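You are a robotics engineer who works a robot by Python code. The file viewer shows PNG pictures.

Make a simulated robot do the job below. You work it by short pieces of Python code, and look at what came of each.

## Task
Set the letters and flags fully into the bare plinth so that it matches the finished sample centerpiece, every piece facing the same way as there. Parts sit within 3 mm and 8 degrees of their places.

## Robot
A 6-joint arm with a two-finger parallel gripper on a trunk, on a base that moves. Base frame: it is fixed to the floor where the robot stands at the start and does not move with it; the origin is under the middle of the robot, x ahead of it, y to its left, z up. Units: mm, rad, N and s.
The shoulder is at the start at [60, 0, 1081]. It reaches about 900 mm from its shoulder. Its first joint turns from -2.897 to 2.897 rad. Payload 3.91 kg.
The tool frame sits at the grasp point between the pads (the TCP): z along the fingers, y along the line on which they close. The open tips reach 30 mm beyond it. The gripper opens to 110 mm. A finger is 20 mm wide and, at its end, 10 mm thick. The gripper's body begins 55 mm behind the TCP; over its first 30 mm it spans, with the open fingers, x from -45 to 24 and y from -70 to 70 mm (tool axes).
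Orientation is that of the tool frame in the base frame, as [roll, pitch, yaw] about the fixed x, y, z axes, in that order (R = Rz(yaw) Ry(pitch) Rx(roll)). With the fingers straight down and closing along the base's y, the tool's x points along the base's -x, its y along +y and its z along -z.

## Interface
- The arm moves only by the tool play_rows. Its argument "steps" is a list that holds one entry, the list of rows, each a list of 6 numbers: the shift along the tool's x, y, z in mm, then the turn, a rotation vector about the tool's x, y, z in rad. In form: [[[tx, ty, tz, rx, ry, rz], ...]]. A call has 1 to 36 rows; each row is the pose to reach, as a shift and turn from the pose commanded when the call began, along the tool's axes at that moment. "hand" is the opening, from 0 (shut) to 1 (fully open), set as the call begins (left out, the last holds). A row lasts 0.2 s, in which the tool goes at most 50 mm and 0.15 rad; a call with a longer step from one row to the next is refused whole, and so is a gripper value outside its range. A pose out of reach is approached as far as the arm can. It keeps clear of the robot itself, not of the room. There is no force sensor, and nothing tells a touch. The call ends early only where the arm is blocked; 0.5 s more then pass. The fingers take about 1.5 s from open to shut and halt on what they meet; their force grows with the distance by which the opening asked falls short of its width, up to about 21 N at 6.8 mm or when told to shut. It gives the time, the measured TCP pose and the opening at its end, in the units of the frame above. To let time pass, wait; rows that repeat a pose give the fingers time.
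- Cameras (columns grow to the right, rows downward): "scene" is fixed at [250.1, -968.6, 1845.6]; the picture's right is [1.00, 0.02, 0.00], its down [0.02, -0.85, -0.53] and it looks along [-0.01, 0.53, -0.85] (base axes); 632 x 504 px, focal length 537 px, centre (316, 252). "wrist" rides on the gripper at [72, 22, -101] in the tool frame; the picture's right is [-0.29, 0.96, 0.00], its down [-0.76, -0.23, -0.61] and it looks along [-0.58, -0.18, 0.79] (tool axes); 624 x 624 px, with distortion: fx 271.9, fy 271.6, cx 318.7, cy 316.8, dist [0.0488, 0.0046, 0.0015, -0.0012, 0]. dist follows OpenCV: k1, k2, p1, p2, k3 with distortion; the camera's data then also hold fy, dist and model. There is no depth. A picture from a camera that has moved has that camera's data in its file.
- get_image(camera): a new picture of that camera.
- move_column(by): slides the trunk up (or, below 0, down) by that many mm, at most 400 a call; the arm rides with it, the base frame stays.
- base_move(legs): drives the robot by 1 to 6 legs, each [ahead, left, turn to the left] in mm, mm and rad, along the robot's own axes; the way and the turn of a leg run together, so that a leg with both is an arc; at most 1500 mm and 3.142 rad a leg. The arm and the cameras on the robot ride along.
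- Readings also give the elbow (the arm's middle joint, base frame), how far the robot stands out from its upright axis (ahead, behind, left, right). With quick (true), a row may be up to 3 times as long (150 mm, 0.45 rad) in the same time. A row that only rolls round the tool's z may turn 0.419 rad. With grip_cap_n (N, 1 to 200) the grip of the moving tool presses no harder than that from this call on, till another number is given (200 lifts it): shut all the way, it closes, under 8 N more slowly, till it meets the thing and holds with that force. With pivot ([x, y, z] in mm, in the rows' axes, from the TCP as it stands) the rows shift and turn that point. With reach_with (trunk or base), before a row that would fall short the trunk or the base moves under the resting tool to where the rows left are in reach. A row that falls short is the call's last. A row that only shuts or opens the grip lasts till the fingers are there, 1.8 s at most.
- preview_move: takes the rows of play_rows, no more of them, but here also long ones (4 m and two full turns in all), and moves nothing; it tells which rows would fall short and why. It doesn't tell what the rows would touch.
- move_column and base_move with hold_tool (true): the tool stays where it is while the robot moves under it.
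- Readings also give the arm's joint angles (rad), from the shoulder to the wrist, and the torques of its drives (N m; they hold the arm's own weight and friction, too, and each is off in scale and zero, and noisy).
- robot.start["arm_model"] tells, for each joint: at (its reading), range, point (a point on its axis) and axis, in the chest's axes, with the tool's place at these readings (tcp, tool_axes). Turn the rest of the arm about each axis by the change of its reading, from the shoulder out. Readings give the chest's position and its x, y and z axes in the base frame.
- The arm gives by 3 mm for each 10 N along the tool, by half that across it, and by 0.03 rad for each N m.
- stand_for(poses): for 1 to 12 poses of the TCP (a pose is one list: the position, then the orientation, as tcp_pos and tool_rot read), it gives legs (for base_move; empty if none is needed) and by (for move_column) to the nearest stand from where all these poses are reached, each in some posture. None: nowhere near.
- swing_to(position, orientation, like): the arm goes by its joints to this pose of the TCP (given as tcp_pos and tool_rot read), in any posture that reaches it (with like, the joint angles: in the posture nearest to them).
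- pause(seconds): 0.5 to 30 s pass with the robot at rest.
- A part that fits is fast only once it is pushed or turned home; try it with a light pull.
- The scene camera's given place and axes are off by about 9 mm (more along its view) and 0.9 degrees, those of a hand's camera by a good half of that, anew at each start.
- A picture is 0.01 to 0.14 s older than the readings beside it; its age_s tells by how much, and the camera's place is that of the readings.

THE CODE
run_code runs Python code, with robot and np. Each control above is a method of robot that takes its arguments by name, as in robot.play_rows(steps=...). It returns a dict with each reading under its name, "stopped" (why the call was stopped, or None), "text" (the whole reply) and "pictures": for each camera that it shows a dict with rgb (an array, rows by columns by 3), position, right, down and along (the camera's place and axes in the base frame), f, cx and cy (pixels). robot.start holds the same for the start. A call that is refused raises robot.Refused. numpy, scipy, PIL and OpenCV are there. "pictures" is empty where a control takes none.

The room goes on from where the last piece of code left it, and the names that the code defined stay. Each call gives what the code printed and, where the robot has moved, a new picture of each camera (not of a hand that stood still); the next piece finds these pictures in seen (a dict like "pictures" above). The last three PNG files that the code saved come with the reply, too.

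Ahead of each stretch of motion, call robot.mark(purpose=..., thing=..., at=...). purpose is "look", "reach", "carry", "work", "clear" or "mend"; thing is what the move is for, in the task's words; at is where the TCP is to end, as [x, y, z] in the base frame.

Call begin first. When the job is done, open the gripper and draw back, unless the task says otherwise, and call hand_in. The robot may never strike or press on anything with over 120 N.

Request:
begin()

```text
The code runs in /workdir/runs/start0.
time_s: 0.0
tcp_pos: [-151.1, -348.4, 1158.4]
tool_rot: [3.14, -0.002, 3.141]
width: 110.1
joint angles: [2.115, 0.295, 0.0, 1.405, 0.0, 1.442, -2.115]
joint torques: [-0.72, -10.11, -0.02, -7.9, -0.05, -0.13, -0.02]
elbow: [18.2, -66.9, 1437.3]
trunk travel left (down, up): [-521.0, 69.0]
robot x, y, heading: [-1.8, -0.2, 0.001]
stands out: [296.0, 296.0, 296.0, 418.0]
chest position: [-1.0, -1.3, 1081.0]
chest axes: [[1.0, 0.0, 0.0007], [0.0, 1.0, 0.0002], [-0.0007, -0.0002, 1.0]]
at 0 s; pictures: scene, wrist
```

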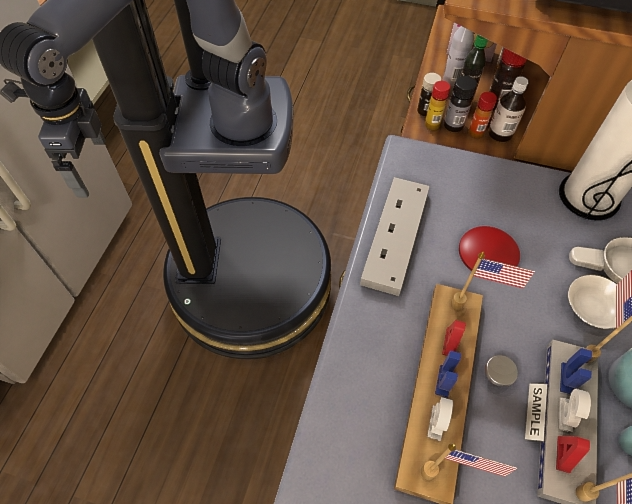

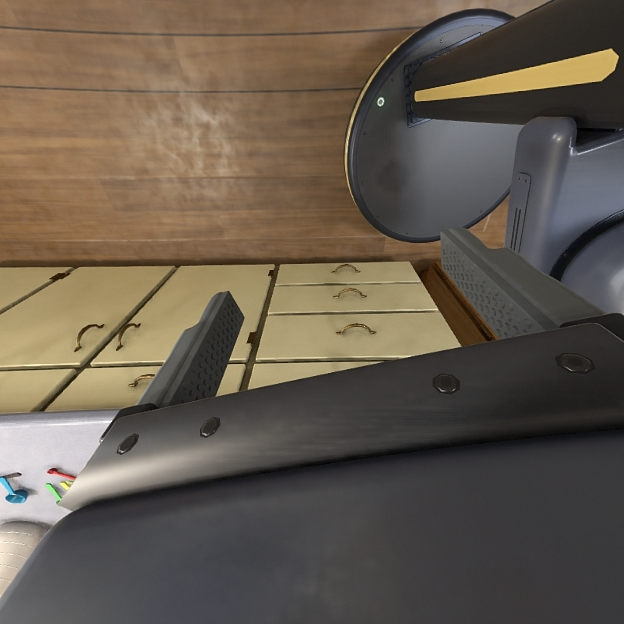

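```python
import numpy as np, cv2
from PIL import Image
print(robot.start.keys())
for k,v in robot.start.items():
    if k not in('pictures',): print(k, v)
for k,p in robot.start['pictures'].items():
    print(k,{a:b for a,b in p.items() if a!='rgb'})
s=robot.start['pictures']['scene']['rgb']
Image.fromarray(s).crop((340,150,632,504)).resize((292*4,354*4),Image.LANCZOS).save('a.png')
```

```text
dict_keys(['stopped', 'text', 'time_s', 'tcp_pos', 'tool_rot', 'width', 'joint angles', 'joint torques', 'elbow', 'trunk travel left (down, up)', 'robot x, y, heading', 'stands out', 'chest position', 'chest axes', 'pictures', 'arm_model'])
stopped None
text time_s: 0.0
tcp_pos: [-151.1, -348.4, 1158.4]
tool_rot: [3.14, -0.002, 3.141]
width: 110.1
joint angles: [2.115, 0.295, 0.0, 1.405, 0.0, 1.442, -2.115]
joint torques: [-0.72, -10.11, -0.02, -7.9, -0.05, -0.13, -0.02]
elbow: [18.2, -66.9, 1437.3]
trunk travel left (down, up): [-521.0, 69.0]
robot x, y, heading: [-1.8, -0.2, 0.001]
stands out: [296.0, 296.0, 296.0, 418.0]
chest position: [-1.0, -1.3, 1081.0]
chest axes: [[1.0, 0.0, 0.0007], [0.0, 1.0, 0.0002], [-0.0007, -0.0002, 1.0]]
time_s 0.0
tcp_pos [-151.1, -348.4, 1158.4]
tool_rot [3.14, -0.002, 3.141]
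width 110.1
joint angles [2.115, 0.295, 0.0, 1.405, 0.0, 1.442, -2.115]
joint torques [-0.72, -10.11, -0.02, -7.9, -0.05, -0.13, -0.02]
elbow [18.2, -66.9, 1437.3]
trunk travel left (down, up) [-521.0, 69.0]
robot x, y, heading [-1.8, -0.2, 0.001]
stands out [296.0, 296.0, 296.0, 418.0]
chest position [-1.0, -1.3, 1081.0]
chest axes [[1.0, 0.0, 0.0007], [0.0, 1.0, 0.0002], [-0.0007, -0.0002, 1.0]]
arm_model {'at': [2.11551, 0.29479, 0.0, 1.40464, -0.00017, 1.44199, -2.11534], 'range': [[-2.86234, 2.86234], [-1.46608, 2.05949], [0.0, 0.0], [0.03491, 2.6529], [-2.86234, 2.86234], [-2.00713, 2.00713], [-3.00197, 3.00197]], 'point': [[60.6, 0.2, -165.5], [60.8, 0.3, 0.1], [44.4, -26.8, 104.6], [21.1, -65.6, 357.2], [-32.2, -153.5, 313.7], [-149.6, -347.3, 284.5], [-149.7, -347.3, 214.5]], 'axis': [[-0.0007, -0.0002, -1.0], [0.8553, -0.5181, -0.0005], [0.0, 0.0, 0.0], [0.8553, -0.5181, -0.0005], [-0.5139, -0.8483, -0.1278], [0.8553, -0.5181, -0.0006], [-0.0008, -0.0002, -1.0]], 'slides': [False, False, False, False, False, False, False], 'tcp': [-149.8, -347.3, 79.5], 'tool_axes': [[-1.0, 0.0001, 0.0008], [0.0001, 1.0, -0.0002], [-0.0008, -0.0002, -1.0]]}
scene {'position': array([ 250.1, -968.6, 1845.6]), 'right': array([0.9998, 0.0206, 0.    ]), 'down': array([ 0.0175, -0.8454, -0.5338]), 'along': array([-0.011 ,  0.5337, -0.8456]), 'f': 536.7, 'cx': 316.0, 'cy': 252.0, 'age_s': 0.097}
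wrist {'position': array([-223.2, -326.1, 1260.3]), 'right': array([ 2.921e-01,  9.563e-01, -1.000e-04]), 'down': array([ 0.7598, -0.2321,  0.6074]), 'along': array([ 0.5809, -0.1776, -0.7944]), 'f': 271.9, 'cx': 318.7, 'cy': 316.8, 'fy': 271.6, 'dist': array([ 0.0488,  0.0046,  0.0015, -0.0012,  0.    ]), 'model': 'radial', 'age_s': 0.023}
at 0 s; pictures: a.png
```

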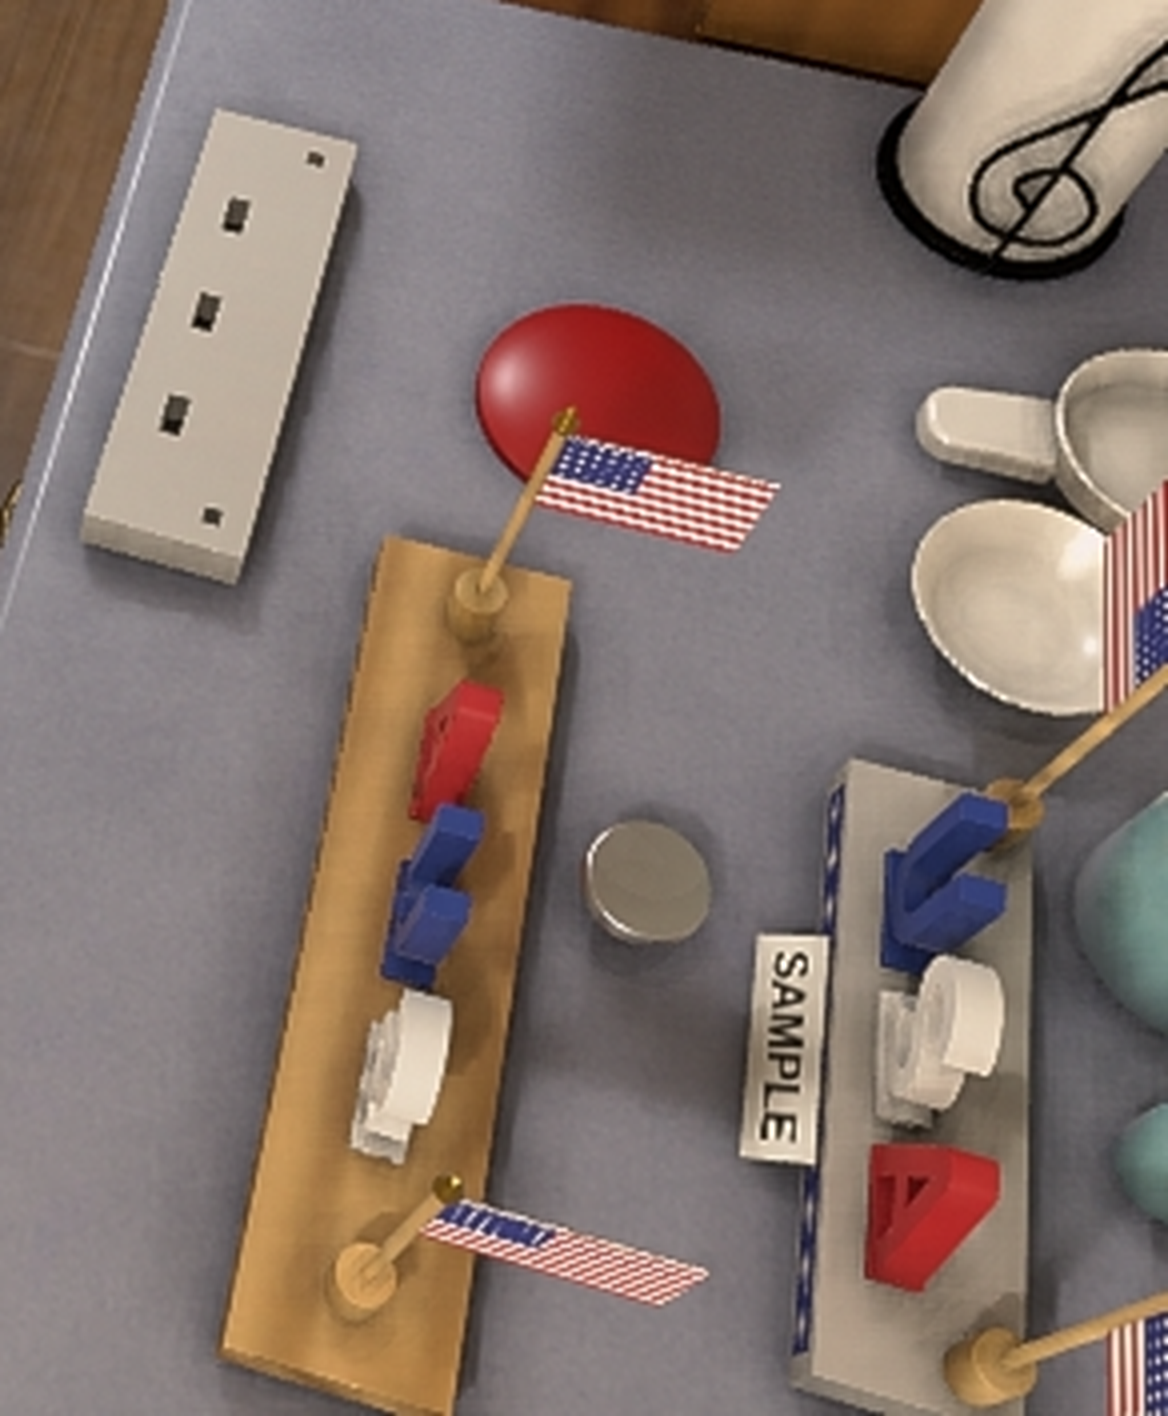

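```python
from scipy.spatial.transform import Rotation as Rot
def ray(p,u,v):
    if 'dist' in p:
        K=np.array([[p['f'],0,p['cx']],[0,p['fy'],p['cy']],[0,0,1]])
        x,y=cv2.undistortPointsIter(np.array([[[u,v]]],float),K,np.array(p['dist']),None,None,(3,50,1e-9))[0,0]
    else:
        x,y=(u-p['cx'])/p['f'],(v-p['cy'])/p['f']
    d=np.array(p['right'])*x+np.array(p['down'])*y+np.array(p['along'])
    return d/np.linalg.norm(d)
def onz(p,u,v,z):
    d=ray(p,u,v);o=np.array(p['position']);return o+d*(z-o[2])/d[2]
S0=robot.start['pictures']['scene']
def c4(x,y): return (340+x/4-0.5,150+y/4-0.5)
pts={'pl_a':(218,110),'pl_b':(357,145),'pl_c':(243,556),'pl_d':(85,513),'s1':(236,215),'s2':(206,312),'s3':(174,415),'h1':(315,158),'h2':(212,516),
'rk_a':(386,537),'rk_b':(571,580),'rk_d':(221,1350),'f1':(478,595),'f2':(362,1275),'A':(470,700),'U':(445,860),'S':(420,1050),'sa_a':(850,760),'sa_d':(810,1375)}
for z in (800,900,950):
    print(z)
    for k,q in pts.items(): print('  ',k,onz(S0,*c4(*q),z).round(0))
Image.fromarray(s).resize((632*2,504*2),Image.LANCZOS).save('a.png')
```

```text
800
   pl_a [429. -81. 800.]
   pl_b [ 514. -107.  800.]
   pl_c [ 425. -400.  800.]
   pl_d [ 338. -375.  800.]
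   s1 [ 435. -164.  800.]
   s2 [ 413. -236.  800.]
   s3 [ 391. -309.  800.]
   h1 [ 487. -118.  800.]
   h2 [ 409. -375.  800.]
   rk_a [ 505. -387.  800.]
   rk_b [ 603. -411.  800.]
   rk_d [ 389. -807.  800.]
   f1 [ 551. -422.  800.]
   f2 [ 456. -774.  800.]
   A [ 540. -484.  800.]
   U [ 516. -574.  800.]
   S [ 493. -670.  800.]
   sa_a [ 734. -515.  800.]
   sa_d [ 653. -812.  800.]
900
   pl_a [ 412. -165.  900.]
   pl_b [ 489. -190.  900.]
   pl_c [ 408. -455.  900.]
   pl_d [ 330. -431.  900.]
   s1 [ 417. -241.  900.]
   s2 [ 397. -306.  900.]
   s3 [ 377. -372.  900.]
   h1 [ 464. -199.  900.]
   h2 [ 394. -432.  900.]
   rk_a [ 480. -442.  900.]
   rk_b [ 570. -465.  900.]
   rk_d [ 376. -823.  900.]
   f1 [ 523. -474.  900.]
   f2 [ 436. -793.  900.]
   A [ 512. -531.  900.]
   U [ 491. -611.  900.]
   S [ 470. -699.  900.]
   sa_a [ 688. -558.  900.]
   sa_d [ 614. -827.  900.]
950
   pl_a [ 403. -208.  950.]
   pl_b [ 476. -231.  950.]
   pl_c [ 400. -482.  950.]
   pl_d [ 325. -460.  950.]
   s1 [ 409. -279.  950.]
   s2 [ 390. -341.  950.]
   s3 [ 371. -404.  950.]
   h1 [ 453. -240.  950.]
   h2 [ 386. -460.  950.]
   rk_a [ 468. -470.  950.]
   rk_b [ 553. -491.  950.]
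   rk_d [ 369. -830.  950.]
   f1 [ 508. -500.  950.]
   f2 [ 426. -802.  950.]
   A [ 498. -554.  950.]
   U [ 478. -630.  950.]
   S [ 458. -713.  950.]
   sa_a [ 664. -580.  950.]
   sa_d [ 595. -835.  950.]
at 0 s; pictures: a.png
```

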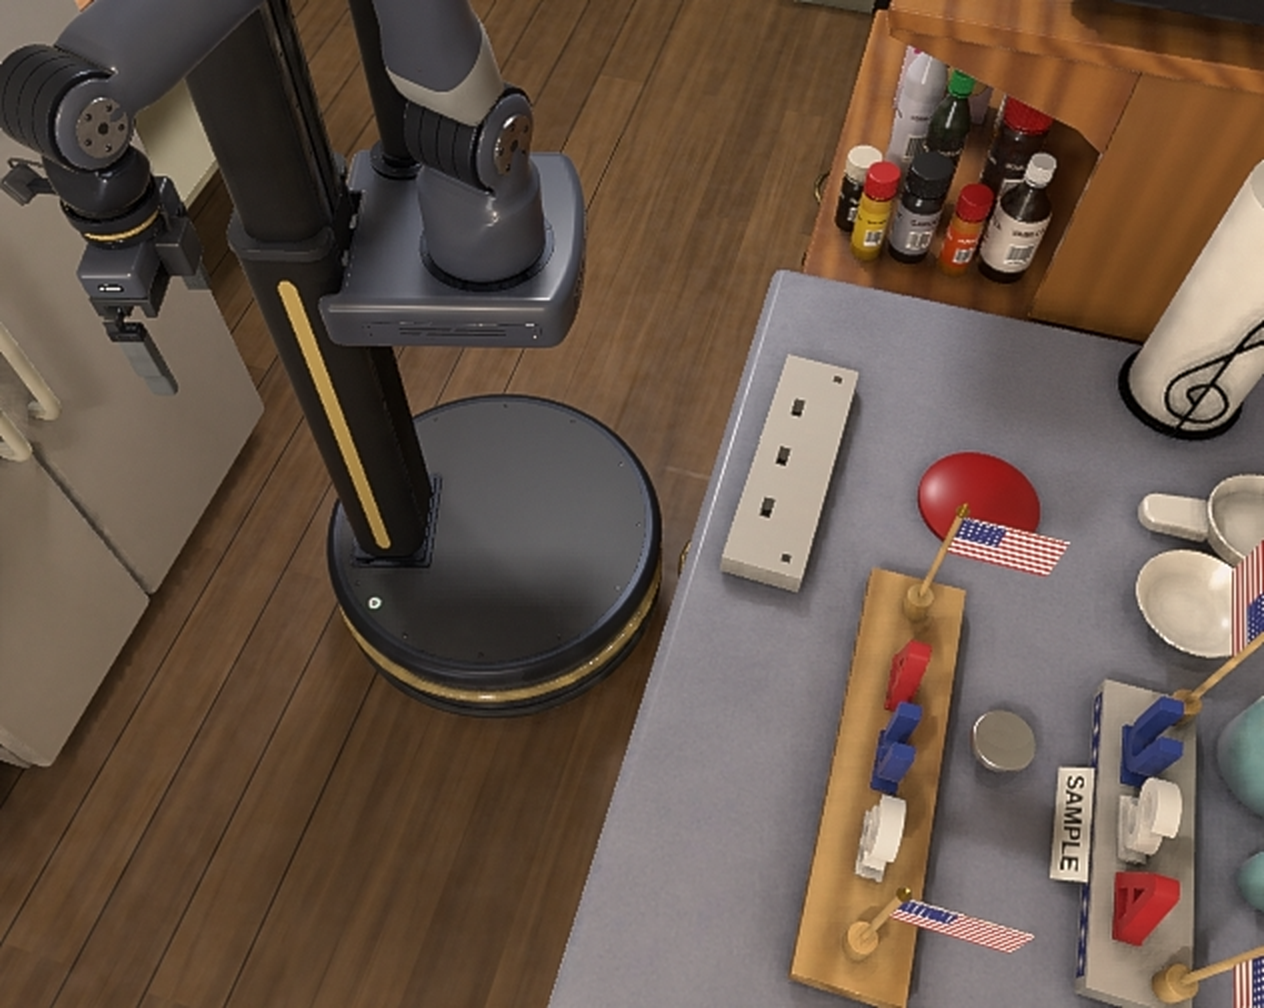

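```python
W0=robot.start['pictures']['wrist']
Image.fromarray(W0['rgb']).crop((0,380,160,540)).resize((960,960),Image.LANCZOS).save('a.png')
for z in (800,850,900,950):
    a=onz(S0,388,137,z);b=onz(S0,275,502,z)
    d=(b-a)/np.linalg.norm(b-a); n=np.array([-d[1],d[0],0])
    print(z,a.round(),b.round(),np.degrees(np.arctan2(n[1],n[0])),a@n,[ (onz(W0,u,v,z).round(),(onz(W0,u,v,z)@n).round()) for u,v in((2,414),(110,410))])
print('floor line', onz(W0,5,266,0),onz(W0,400,261,0))
# floor-level things in scene
for q in [(130,205),(75,298),(25,383),(246,356),(164,275),(331,275)]: print(q,onz(S0,*q,0).round())
```

```text
800 [421.  58. 800.] [ 174. -836.  800.] -15.410019019460766 390.3839636279085 [(array([  178., -1328.,   800.]), np.float64(524.0)), (array([  254., -1071.,   800.]), np.float64(530.0))]
850 [413.   8. 850.] [ 178. -843.  850.] -15.410019019460766 395.5535133508803 [(array([  134., -1219.,   850.]), np.float64(453.0)), (array([ 202., -990.,  850.]), np.float64(458.0))]
900 [404. -41. 900.] [ 182. -849.  900.] -15.410019019460762 400.7230630738521 [(array([   91., -1110.,   900.]), np.float64(382.0)), (array([ 150., -909.,  900.]), np.float64(387.0))]
950 [396. -90. 950.] [ 185. -855.  950.] -15.410019019460758 405.89261279682376 [(array([   47., -1001.,   950.]), np.float64(311.0)), (array([  98., -828.,  950.]), np.float64(315.0))]
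floor line [  -40.09209706 -1960.12117551     0.        ] [ 4.79705999e+02 -1.14123995e+02  2.27373675e-13]
(130, 205) [-579.  419.    0.]
(75, 298) [-699.  -33.    0.]
(25, 383) [-788. -371.    0.]
(246, 356) [ -18. -255.    0.]
(164, 275) [-373.   76.    0.]
(331, 275) [288.  90.  -0.]
at 0 s; pictures: a.png
```

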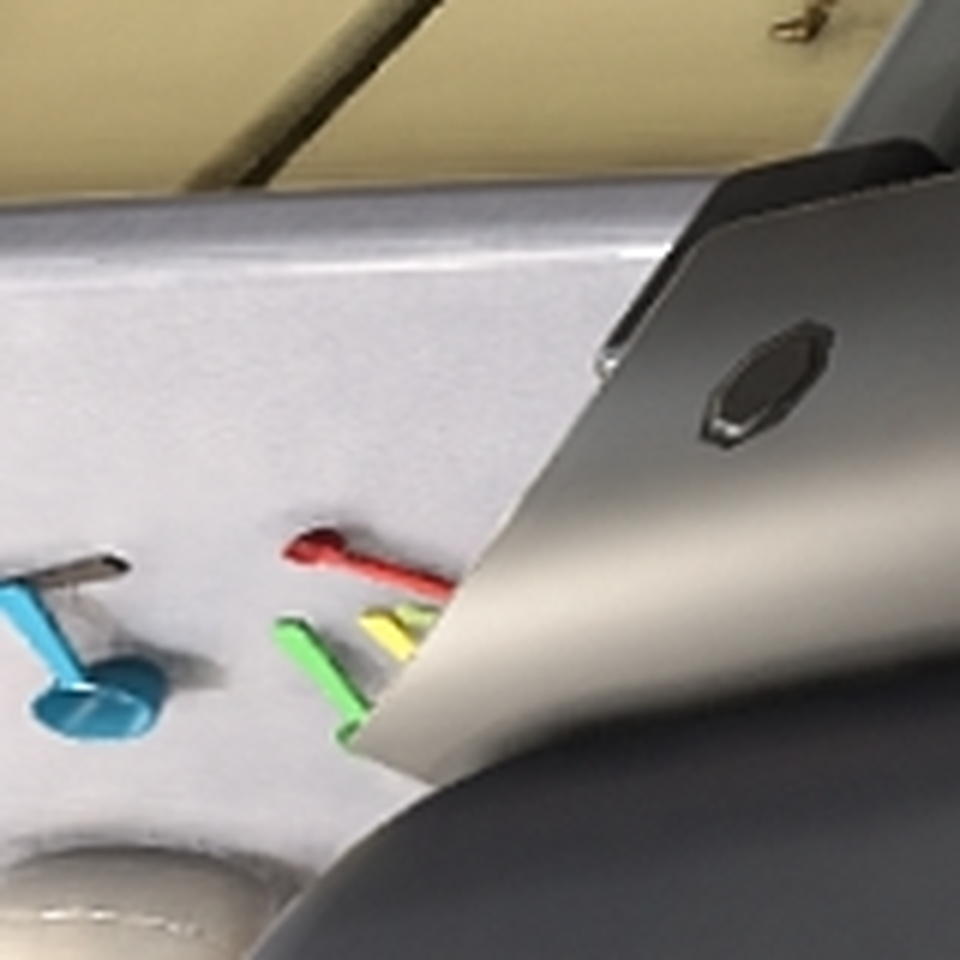

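```python
print([ (onz(W0,u,v,900)@np.array([0.964,-0.266,0])).round() for u,v in((2,424),(110,421.5))])
robot.mark(purpose="reach",thing="letters in the rack",at=[-276,-798,1158])
r=robot.base_move(legs=[[-125,-450,0]])
print(r['text'])
```

```text
[np.float64(418.0), np.float64(429.0)]
time_s: 2.9
tcp_pos: [-280.6, -798.3, 1160.4]
tool_rot: [-3.141, 0.002, 3.139]
width: 110.1
joint angles: [2.115, 0.295, 0.0, 1.403, 0.0, 1.443, -2.115]
joint torques: [-0.77, -9.97, -0.06, -7.98, -0.08, -0.22, -0.07]
elbow: [-107.3, -515.2, 1437.6]
trunk travel left (down, up): [-521.0, 69.0]
robot x, y, heading: [-125.6, -450.5, -0.006]
stands out: [296.0, 296.0, 296.0, 418.0]
chest position: [-128.5, -450.8, 1080.1]
chest axes: [[1.0, -0.0033, 0.0006], [0.0033, 1.0, 0.0], [-0.0006, 0.0, 1.0]]
at 3 s; pictures: scene, wrist
```

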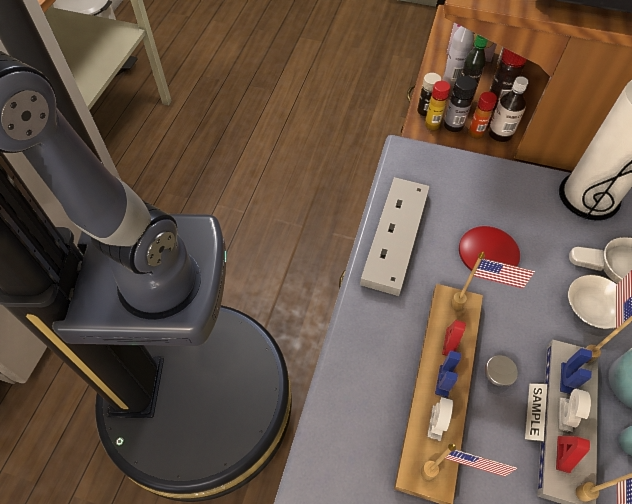

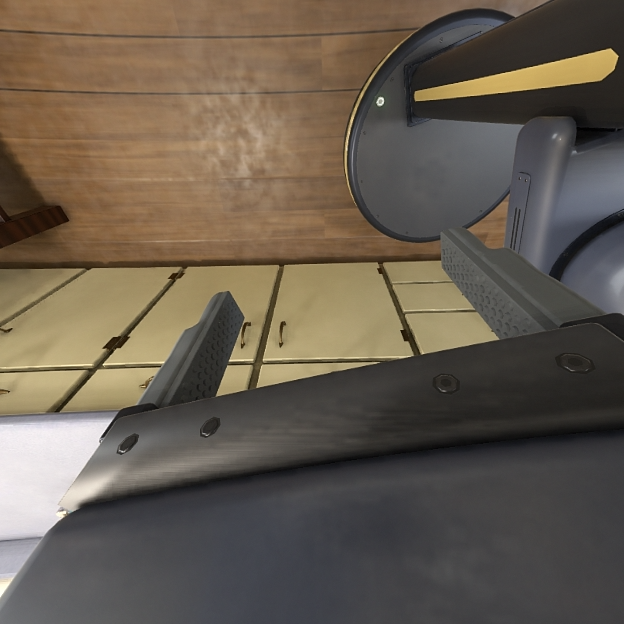

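```python
def proj(p,X):
    X=np.atleast_2d(X)-np.array(p['position'])
    x=X@np.array(p['right']);y=X@np.array(p['down']);z=X@np.array(p['along'])
    x=x/z;y=y/z
    if 'dist' in p:
        k1,k2,p1,p2,k3=p['dist'];r2=x*x+y*y;g=1+k1*r2+k2*r2*r2
        x,y=x*g+2*p1*x*y+p2*(r2+2*x*x), y*g+p1*(r2+2*y*y)+2*p2*x*y
        return np.c_[x*p['f']+p['cx'],y*p['fy']+p['cy']]
    return np.c_[x*p['f']+p['cx'],y*p['f']+p['cy']]
def height(p,base,top,z0):
    b=onz(p,*base,z0);d=ray(p,*top);o=p['position']
    t=((b-o)[:2]@d[:2])/(d[:2]@d[:2]);return b,o+t*d
print(height(S0,c4(470,625),c4(567,410),920))
print(height(S0,c4(358,1295),c4(450,1180),920))
im=cv2.resize(np.ascontiguousarray(s[0:220,0:160]),None,fx=6,fy=6,interpolation=cv2.INTER_CUBIC)
T0=np.array(robot.start['tcp_pos'])
for nm,t in {'tcp':(0,0,0),'cam':(72,22,-101),'b1':(-45,-70,-55),'b2':(24,-70,-55),'b3':(-45,-70,-85),'b4':(24,-70,-85),'fl':(0,0,-135),'w':(0,0,-205),'m70':(-70,0,-100)}.items():
    u,v=proj(S0,T0+np.array([-t[0],t[1],-t[2]]))[0]
    cv2.circle(im,(int(u*6+3),int(v*6+3)),4,(255,0,0),-1);cv2.putText(im,nm,(int(u*6+8),int(v*6)),0,0.6,(255,255,0),1)
Image.fromarray(im).save('a.png')
```

```text
(array([ 510.9975813, -500.7387102,  920.       ]), array([ 508.12987401, -499.16245334, 1110.55375629]))
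(array([ 429.64996008, -803.98060701,  920.        ]), array([ 426.85708784, -801.03453479, 1108.31870344]))
at 3 s; pictures: a.png
```

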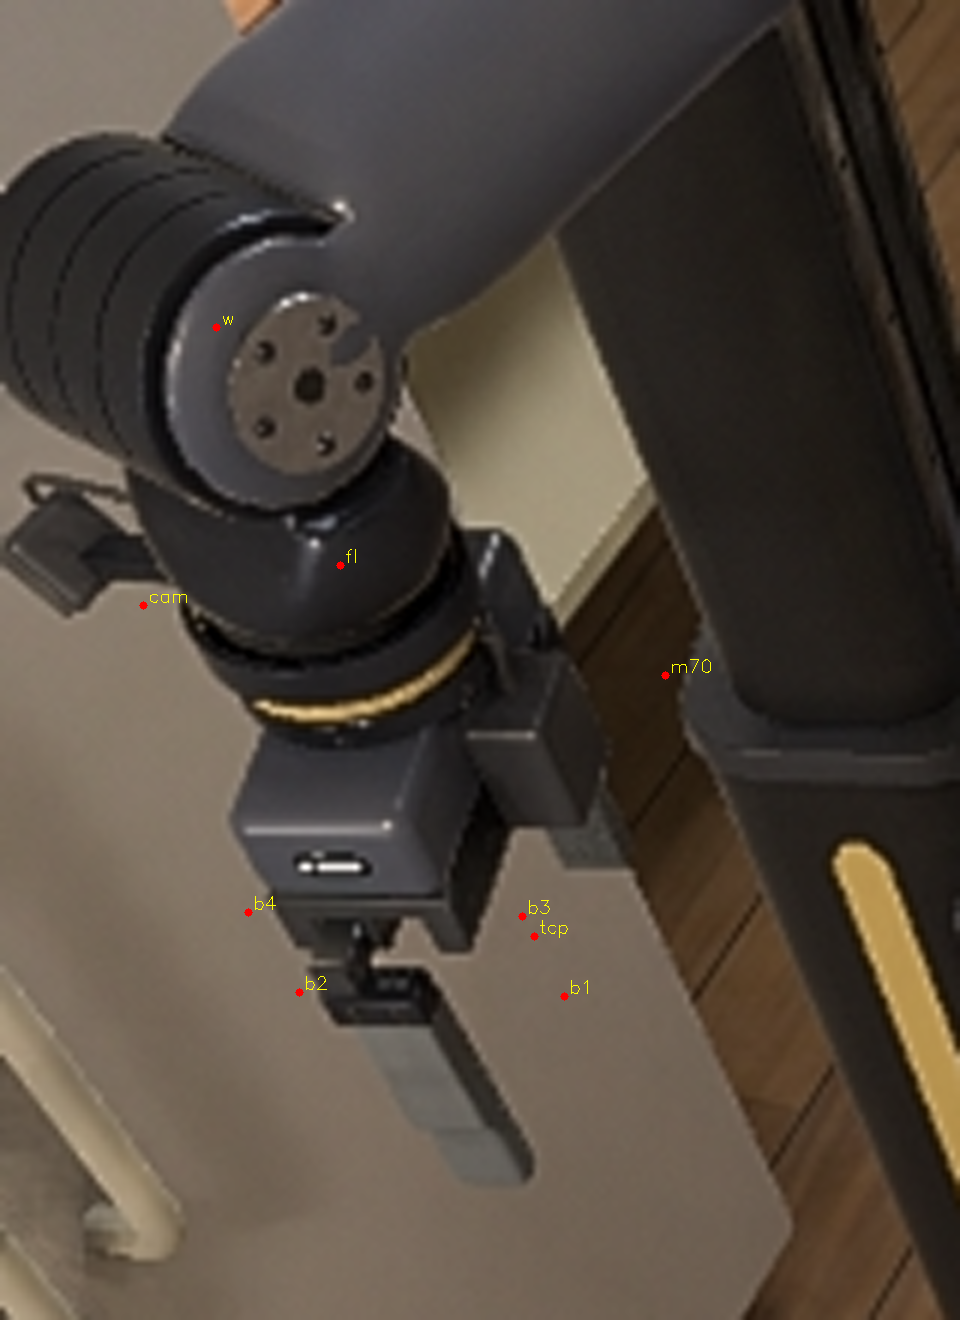

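```python
from scipy.spatial.transform import Slerp
from scipy.interpolate import CubicSpline
import pickle
AM=robot.start['arm_model']
def fk(q):
    p=np.array(AM['tcp'],float);R=np.array(AM['tool_axes'],float).T
    for i in range(6,-1,-1):
        a=np.array(AM['axis'][i],float)
        if np.linalg.norm(a)<.5: continue
        Q=Rot.from_rotvec(a/np.linalg.norm(a)*(q[i]-AM['at'][i])).as_matrix();o=np.array(AM['point'][i])
        p=o+Q@(p-o);R=Q@R
    return p,R
def RR(r): return Rot.from_euler('xyz',r['tool_rot']).as_matrix()
def Rdown(yaw,tilt=0):
    # yaw: heading (deg) toward which the hand camera looks (= -tool x); tilt: fingers lean that way
    R0=np.diag([-1.,1,-1])
    return Rot.from_euler('z',yaw,degrees=True).as_matrix()@Rot.from_euler('y',-tilt,degrees=True).as_matrix()@R0
cmdP=np.array(r['tcp_pos']);cmdR=RR(r)
LOG=[]
def rows_for(Ps,Rs):
    out=[]
    for P,R in zip(Ps,Rs):
        out.append(list(map(float,cmdR.T@(P-cmdP)))+list(map(float,Rot.from_matrix(cmdR.T@R).as_rotvec())))
    return out
def path(way,vmax=42,wmax=0.13,nmin=2):
    P=[cmdP]+[np.array(w[0],float) for w in way];Rs=[cmdR]+[w[1] for w in way]
    L=[0]
    for i in range(1,len(P)):
        L.append(L[-1]+max(np.linalg.norm(P[i]-P[i-1])/vmax,Rot.from_matrix(Rs[i-1].T@Rs[i]).magnitude()/wmax,1e-3))
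    L=np.array(L)
    from scipy.interpolate import PchipInterpolator
    cs=PchipInterpolator(L,np.array(P)) if len(P)>2 else (lambda t:np.array([P[0]+(P[1]-P[0])*x/L[-1] for x in t]))
    sl=Slerp(L,Rot.from_matrix(Rs))
    n=max(nmin,int(np.ceil(L[-1])))
    while True:
        w=np.ones(n)
        if n>=4: w[0]=w[-1]=0.45
        if n>=8: w[1]=w[-2]=0.8
        t=np.minimum(np.cumsum(w)/w.sum()*L[-1],L[-1])
        Ps=cs(t);Q=sl(t).as_matrix()
        dp=np.linalg.norm(np.diff(np.vstack([cmdP,Ps]),axis=0),axis=1).max()
        Qa=[cmdR]+list(Q);dw=max(Rot.from_matrix(Qa[i].T@Qa[i+1]).magnitude() for i in range(n))
        if dp<=min(49,vmax*1.15) and dw<=min(0.145,wmax*1.12): break
        n+=1
    return Ps,Q
def log(r,tag):
    pic=robot.get_image(camera='wrist')['pictures']['wrist']
    e=dict(tag=tag,P=np.array(r['tcp_pos']),R=RR(r),q=np.array(r['joint angles']),tau=np.array(r['joint torques']),cmdP=cmdP.copy(),cmdR=cmdR.copy(),w=r['width'],pic=pic,chest=np.array(r['chest position']),chax=np.array(r['chest axes']))
    LOG.append(e);pickle.dump(LOG,open('log.pkl','wb'))
    fp,fR=fk(e['q'])
    print(len(LOG)-1,tag,'stopped',r['stopped'],'t',r['time_s'],'w',r['width'])
    print('  tcp',e['P'],'meas-cmd',(e['P']-cmdP).round(1),'rot',(Rot.from_matrix(e['R']@cmdR.T).as_rotvec()*1000).round(1))
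    print('  fk-cmd',(fp+np.array([-127,-450.6,0])+[0,0,e['chest'][2]]-cmdP).round(1),(Rot.from_matrix(fR@cmdR.T).as_rotvec()*1000).round(1),'chest',e['chest'],'trunk',r['trunk travel left (down, up)'])
    print('  q',e['q'],'tau',e['tau'])
    return e
def go(way,tag='',hand=None,vmax=42,wmax=0.13,nmin=2,dry=False,**kw):
    global cmdP,cmdR
    Ps,Q=path(way,vmax,wmax,nmin);rows=rows_for(Ps,Q)
    if dry:
        print(len(rows),robot.preview_move(steps=[rows])['text']);return
    a=dict(steps=[rows],**kw)
    if hand is not None:a['hand']=hand
    r=robot.play_rows(**a)
    cmdP,cmdR=Ps[-1].copy(),Q[-1].copy()
    if r['stopped']: print(r['text'])
    log(r,tag);return r
sh=np.array([-68,-450.])
def pol(a,rad,z): return [sh[0]+rad*np.cos(np.radians(a)),sh[1]+rad*np.sin(np.radians(a)),z]
way=[(pol(-95,405,1170),Rdown(-3,2)),(pol(-65,395,1180),Rdown(-6,6)),(pol(-35,385,1185),Rdown(-8,10)),(pol(-8,380,1185),Rdown(-10,14))]
go(way,dry=True)
robot.mark(purpose="reach",thing="letter U",at=[float(x) for x in way[-1][0]])
r=go(way,'front')
```

```text
19 every row is in reach
0 front stopped None t 7.3 w 110.1
  tcp [ 311.6 -504.3 1182.5] meas-cmd [ 3.3 -1.4 -2.5] rot [-0.1 -3.7 -5.9]
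  fk-cmd [ 3.3  0.3 -3.1] [ 1.6 -0.9 -1.1] chest [-127.  -450.6 1080.7] trunk [-521.0, 69.0]
  q [ 0.133  0.084  0.     1.592 -0.009  1.22   0.045] tau [-0.14 -6.39 -0.15 -8.3   0.04 -0.36 -0.08]
at 7 s; pictures: scene, wrist
```

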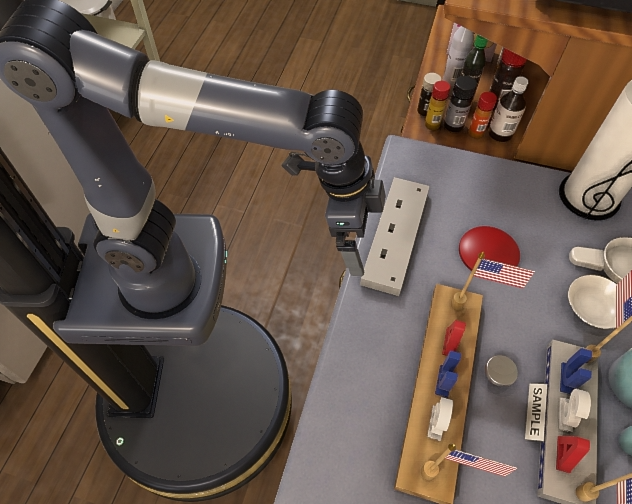

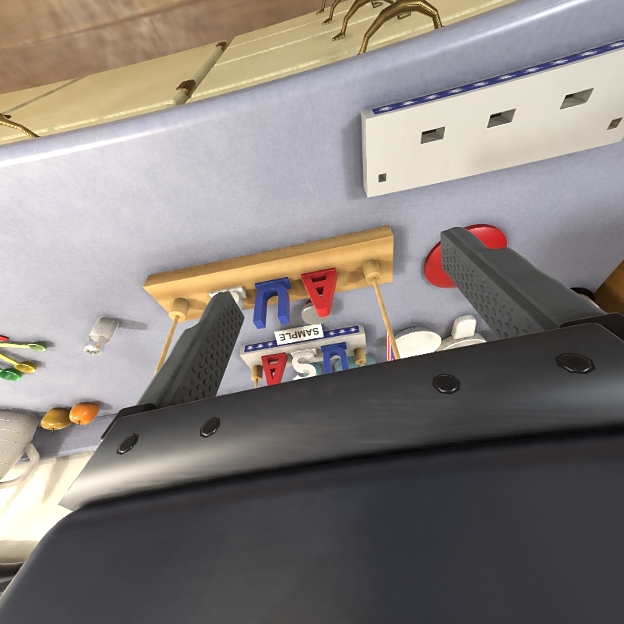

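```python
def crop(img,box,k,name,rot=0):
    im=Image.fromarray(np.ascontiguousarray(img)).crop(box);im=im.resize((im.width*k,im.height*k),Image.BICUBIC)
    if rot: im=im.rotate(rot,expand=True)
    im.save(name)
w=LOG[0]['pic']['rgb']
crop(w,(135,215,415,395),5,'a.png',180)
crop(w,(350,30,624,210),5,'b.png')
crop(s,(400,300,500,460),8,'c.png',90)
p=LOG[0]['pic'];print({k:v for k,v in p.items() if k!='rgb'})
for e in [dict(P=np.array(robot.start['tcp_pos']),R=RR(robot.start),pic=W0),LOG[0]]:
    p=e['pic'];print(e['R'].T@(p['position']-e['P']),e['R'].T@np.array([p['right'],p['down'],p['along']]).T)
```

```text
{'position': array([ 222.9, -466.2, 1263.3]), 'right': array([0.4482, 0.891 , 0.0719]), 'down': array([ 0.5377, -0.3331,  0.7745]), 'along': array([ 0.714 , -0.3085, -0.6285]), 'f': 271.9, 'cx': 318.7, 'cy': 316.8, 'fy': 271.6, 'dist': array([ 0.0488,  0.0046,  0.0015, -0.0012,  0.    ]), 'model': 'radial', 'age_s': 0.026}
[  72.31685915   22.41929884 -101.71999274] [[-0.29153281 -0.7587211  -0.58259279]
 [ 0.9564725  -0.23067957 -0.17851882]
 [ 0.00104026 -0.60928682  0.79295309]]
[  71.38814098   21.60886313 -101.41365964] [[-2.89931918e-01 -7.60884020e-01 -5.80339214e-01]
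 [ 9.57012695e-01 -2.30745874e-01 -1.75710880e-01]
 [-1.87590941e-04 -6.06414874e-01  7.95180849e-01]]
at 7 s; pictures: a.png, b.png, c.png
```

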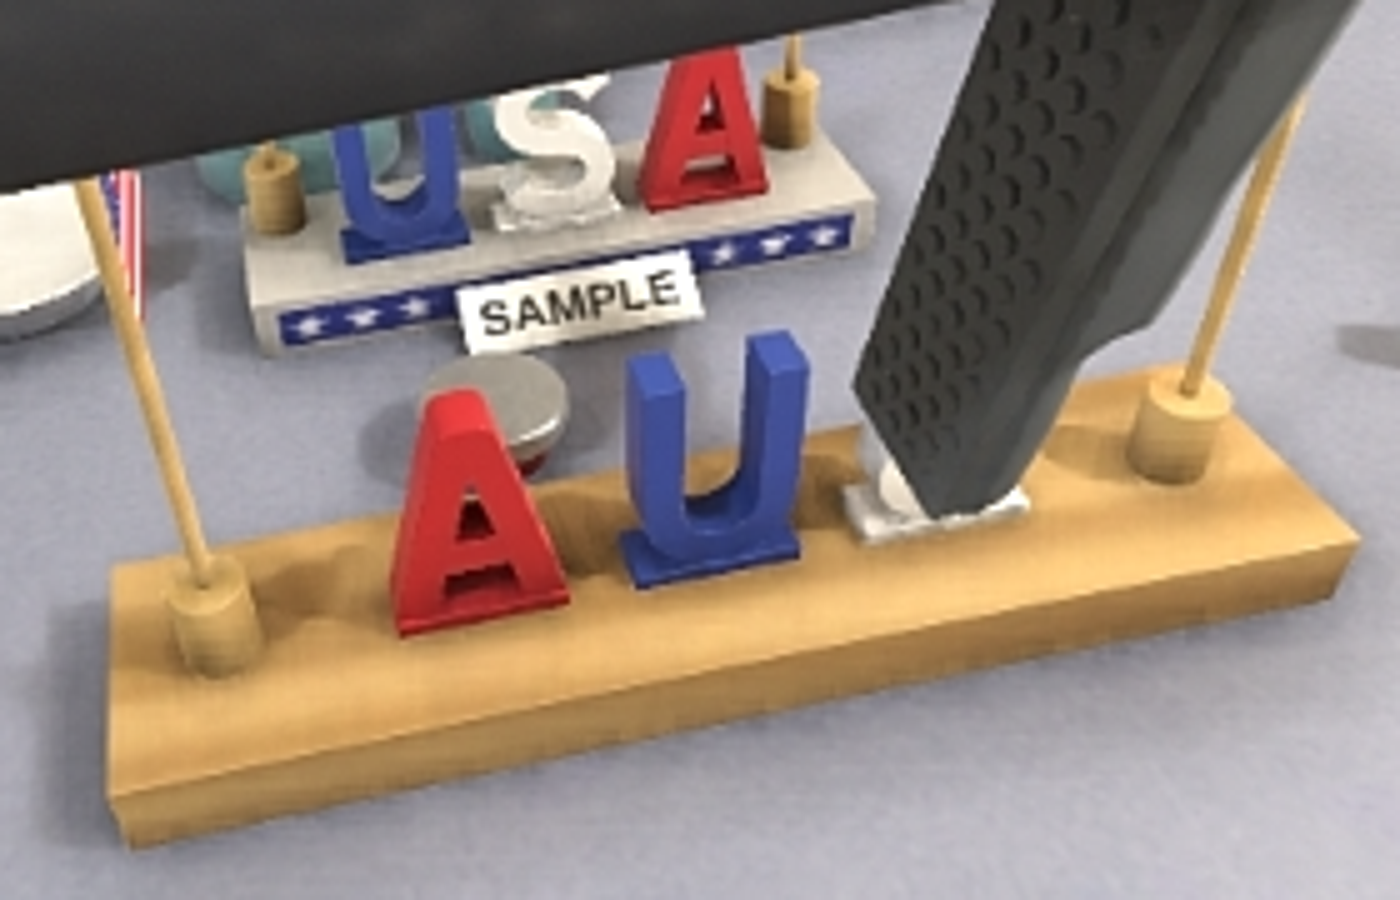

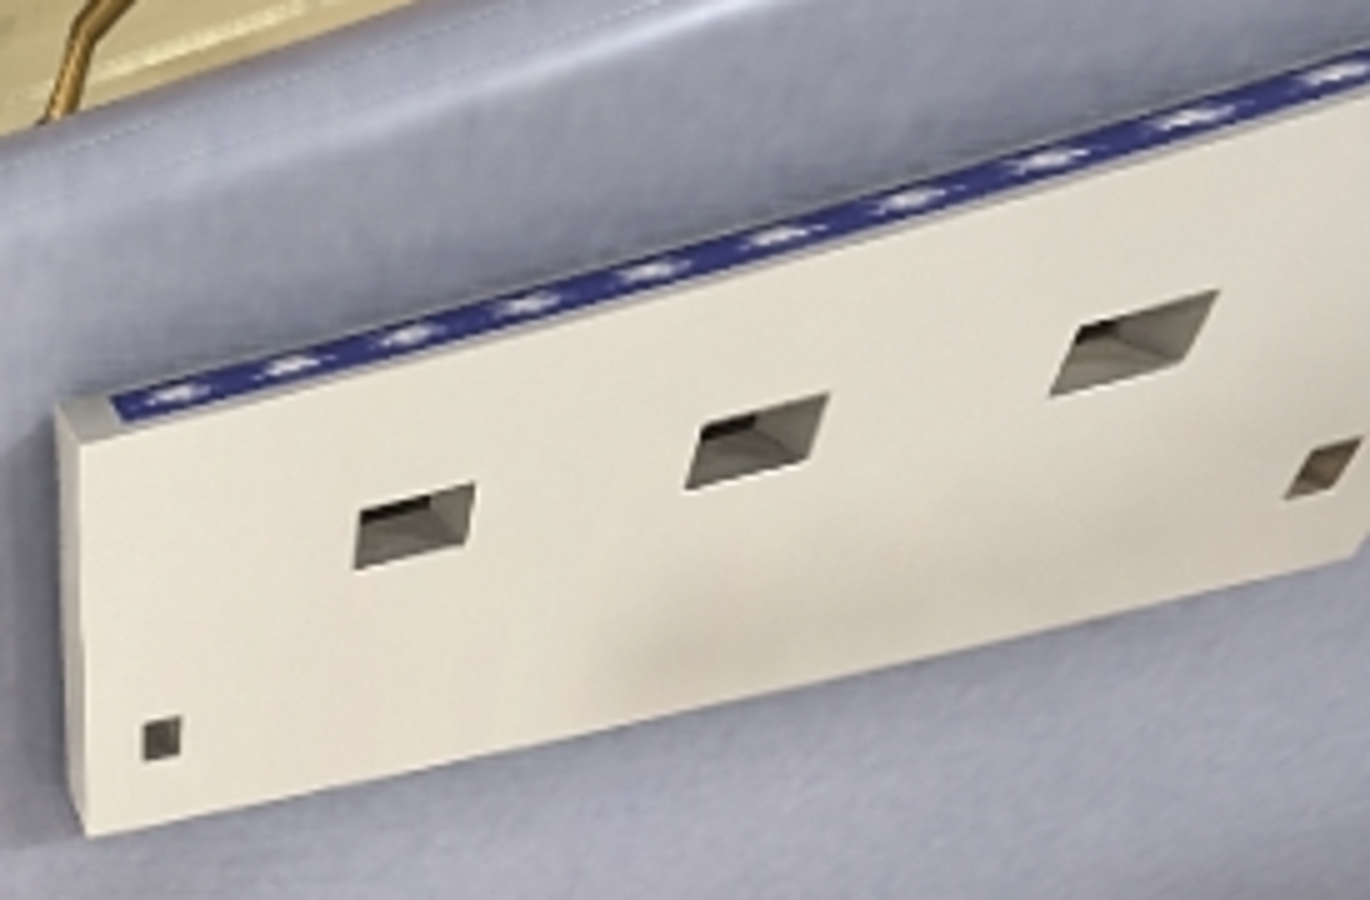

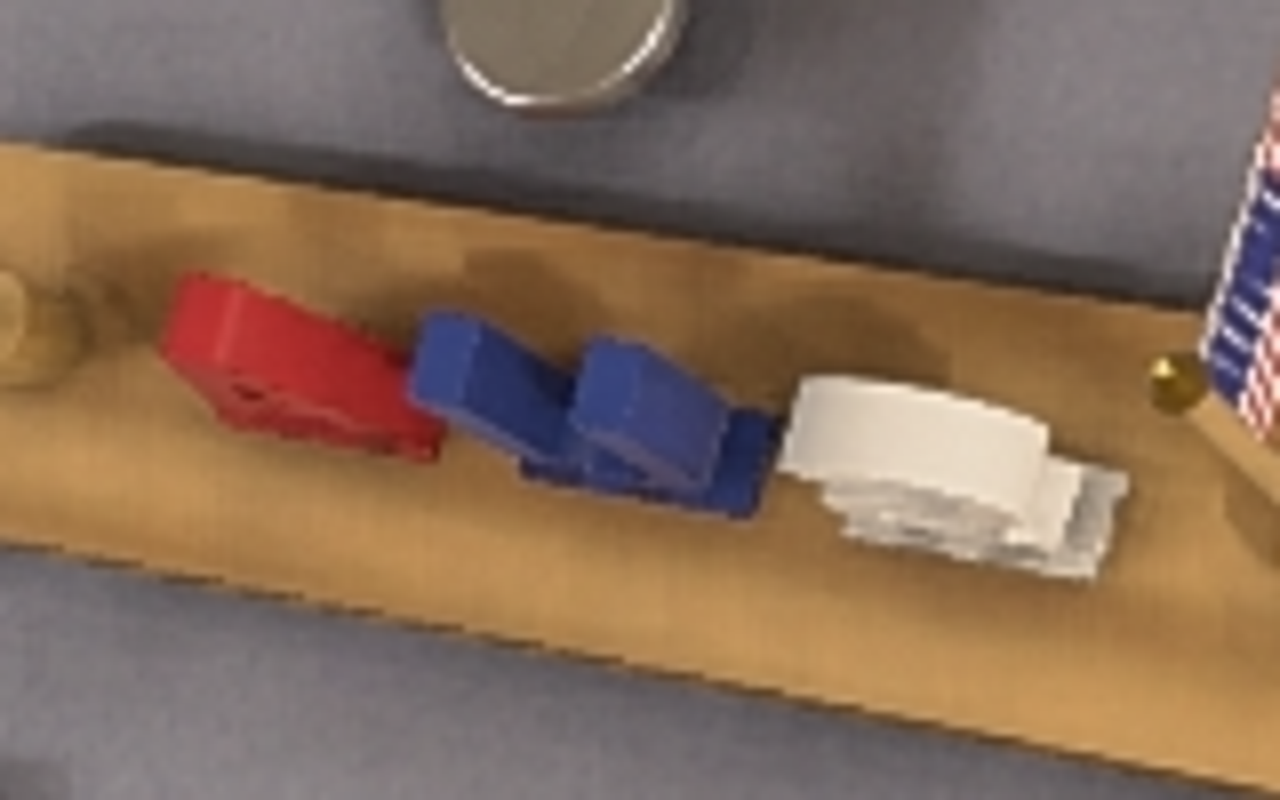

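```python
def tri(obs):
    A=np.zeros((3,3));b=np.zeros(3)
    for p,(u,v) in obs:
        d=ray(p,u,v);M=np.eye(3)-np.outer(d,d);A+=M;b+=M@p['position']
    X=np.linalg.solve(A,b);return X,[float(np.linalg.norm(proj(p,X)[0]-q).round(1)) for p,q in obs]
V0=LOG[0]['pic']
a0=lambda x,y:(415-x/5-.5,395-y/5-.5)
b0=lambda x,y:(350+x/5-.5,30+y/5-.5)
cc=lambda x,y:(500-y/8-.5,300+x/8-.5)
rough={}
for k,o in {'h2':[c4(212,516),b0(162,738)],'h1':[c4(315,158),b0(1323,468)],'s3':[c4(174,415),b0(415,527)],'s2':[c4(206,312),b0(757,441)],'s1':[c4(236,215),b0(1135,342)],
 'pld':[c4(85,513),b0(78,445)],'plc':[c4(243,556),b0(88,836)],'rka':[c4(386,537),a0(108,797)],'rkb':[c4(571,580),a0(112,565)],'rkd':[c4(221,1350),a0(1360,540)],
 'k1':[c4(480,590),a0(205,587)],'k2':[c4(366,1275),a0(1188,395)],'Atop':[cc(200,320),a0(452,405)],'Ul':[cc(443,358),a0(652,372)],'Ur':[cc(603,385),a0(778,352)],'Ub':[cc(748,515),a0(800,548)]}.items():
    X,e=tri([(S0,o[0]),(V0,o[1])]);rough[k]=X;print(k,X.round(1),e)
CAMP=np.array([71.9,22,-101.5]);CAMR=LOG[0]['R'].T@np.array([V0['right'],V0['down'],V0['along']]).T
def vcam(P,R):
    C=R@CAMR;d=dict(V0);d.update(position=np.array(P)+R@CAMP,right=C[:,0],down=C[:,1],along=C[:,2]);return d
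def sim(P,R,pts):
    im=V0['rgb'].copy();c=vcam(P,R)
    for k,X in pts.items():
        if (X-c['position'])@c['along']<10: continue
        u,v=proj(c,X)[0]
        if abs(u)<2000 and abs(v)<2000: cv2.circle(im,(int(u),int(v)),3,(0,255,0),-1);cv2.putText(im,k,(int(u)+3,int(v)),0,0.45,(255,0,255),1)
    return im
pp=dict(rough);pp['Stop']=np.array([452,-731,995.]);pp['Sb']=np.array([452,-731,925.]);pp['sf1']=np.array([725,-600,1080.]);pp['sf2']=np.array([650,-930,1080.])
Image.fromarray(np.hstack([sim([410,-590,1150],Rdown(20,8),pp),sim([450,-630,1130],Rdown(50,3),pp),sim([475,-650,1100],Rdown(74,0),pp)])).save('a.png')
```

```text
h2 [ 392.7 -448.7  938.4] [3.2, 5.4]
h1 [ 452.8 -238.6  955.8] [2.3, 7.5]
s3 [ 376.6 -391.4  940.4] [3.4, 6.5]
s2 [ 393.5 -332.   946.5] [3.1, 6.9]
s1 [ 410.  -274.7  953.2] [2.7, 8.0]
pld [ 331.8 -446.9  933.5] [3.0, 6.2]
plc [ 406.1 -471.2  939.3] [3.2, 5.0]
rka [ 475.5 -458.1  940. ] [3.6, 5.0]
rkb [ 559.3 -482.   944.5] [3.5, 4.2]
rkd [ 376.5 -826.6  936.7] [3.8, 4.6]
k1 [ 508.1 -502.4  970.5] [3.5, 4.5]
k2 [ 429.  -803.2  968.6] [3.4, 3.7]
Atop [ 489.2 -579.4 1018.7] [4.6, 5.5]
Ul [ 474.8 -634.6 1017.4] [4.1, 4.7]
Ur [ 464.9 -669.5 1017.4] [3.5, 4.0]
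Ub [ 453.1 -675.8  943.5] [3.7, 4.2]
at 7 s; pictures: a.png
```

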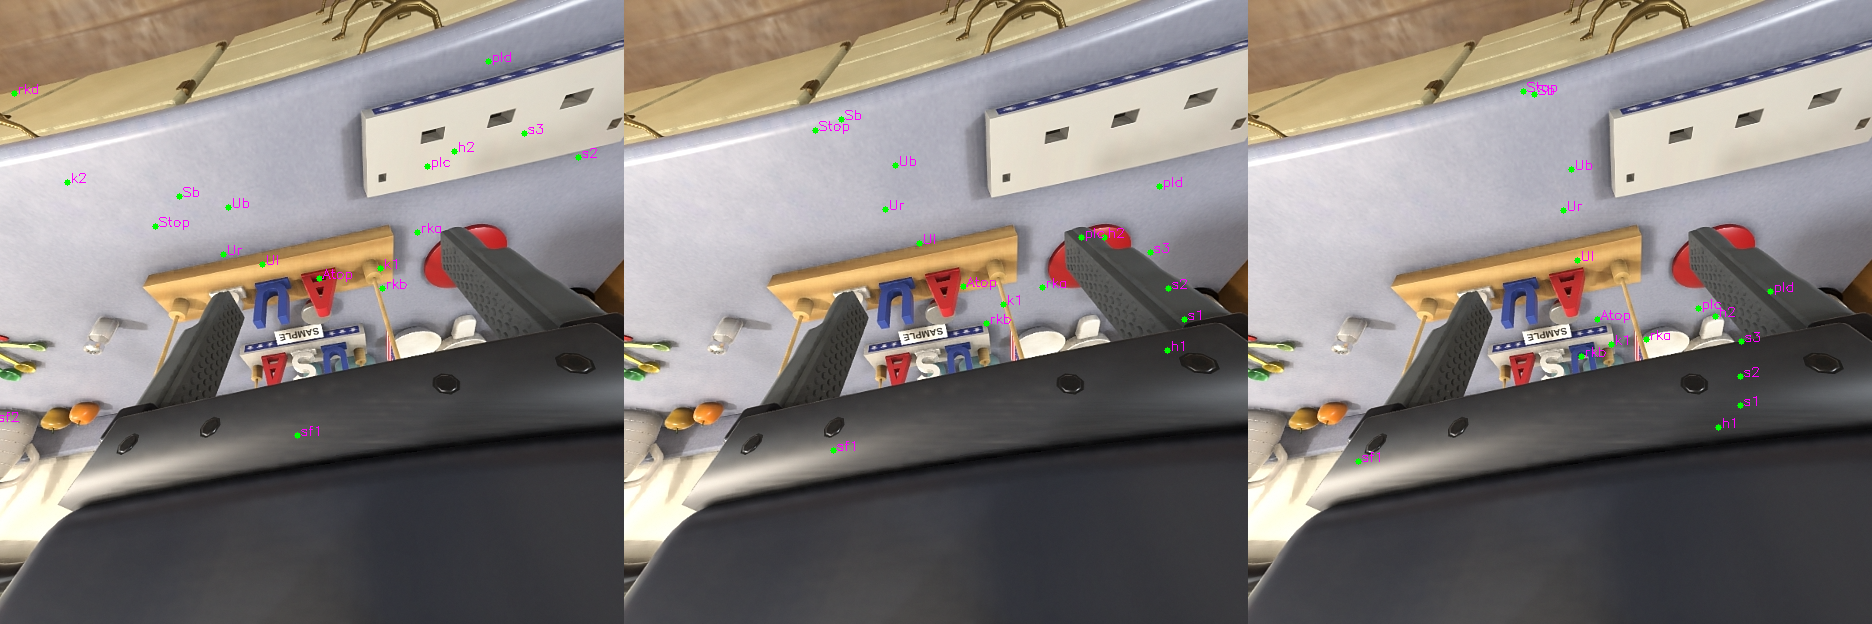

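```python
robot.mark(purpose="reach",thing="letter U",at=[395,-575,1145])
r=go([([395,-575,1145],Rdown(18,8))],'in1')
w=LOG[-1]['pic']['rgb']
crop(w,(20,120,440,360),4,'a.png',180)
crop(w,(380,20,624,220),5,'b.png')
e=LOG[-1];p=e['pic'];print(e['R'].T@(p['position']-e['P']),e['R'].T@np.array([p['right'],p['down'],p['along']]).T)
print(r['pictures'].keys(), [r['pictures'][k]['position'] for k in r['pictures']],p['position'])
```

```text
1 in1 stopped None t 8.8 w 110.1
  tcp [ 396.7 -575.6 1144.1] meas-cmd [ 1.7 -0.6 -0.9] rot [5.4 1.4 2.2]
  fk-cmd [ 2.8  1.2 -1.3] [ 5.4 -1.1  3.9] chest [-126.6 -450.8 1080.7] trunk [-521.0, 69.0]
  q [ 0.297  0.44   0.     1.269  0.089  1.319 -0.632] tau [ -0.05 -12.11  -0.15  -8.36   0.1   -0.3   -0.07]
[ 72.89651373  21.53263861 -99.93224585] [[-2.89868831e-01 -7.59395852e-01 -5.82423077e-01]
 [ 9.57060445e-01 -2.30552587e-01 -1.75716447e-01]
 [-7.58118728e-04 -6.08471022e-01  7.93576675e-01]]
dict_keys([]) [] [ 308.3 -582.4 1233. ]
at 9 s; pictures: scene, wrist, a.png, b.png
```

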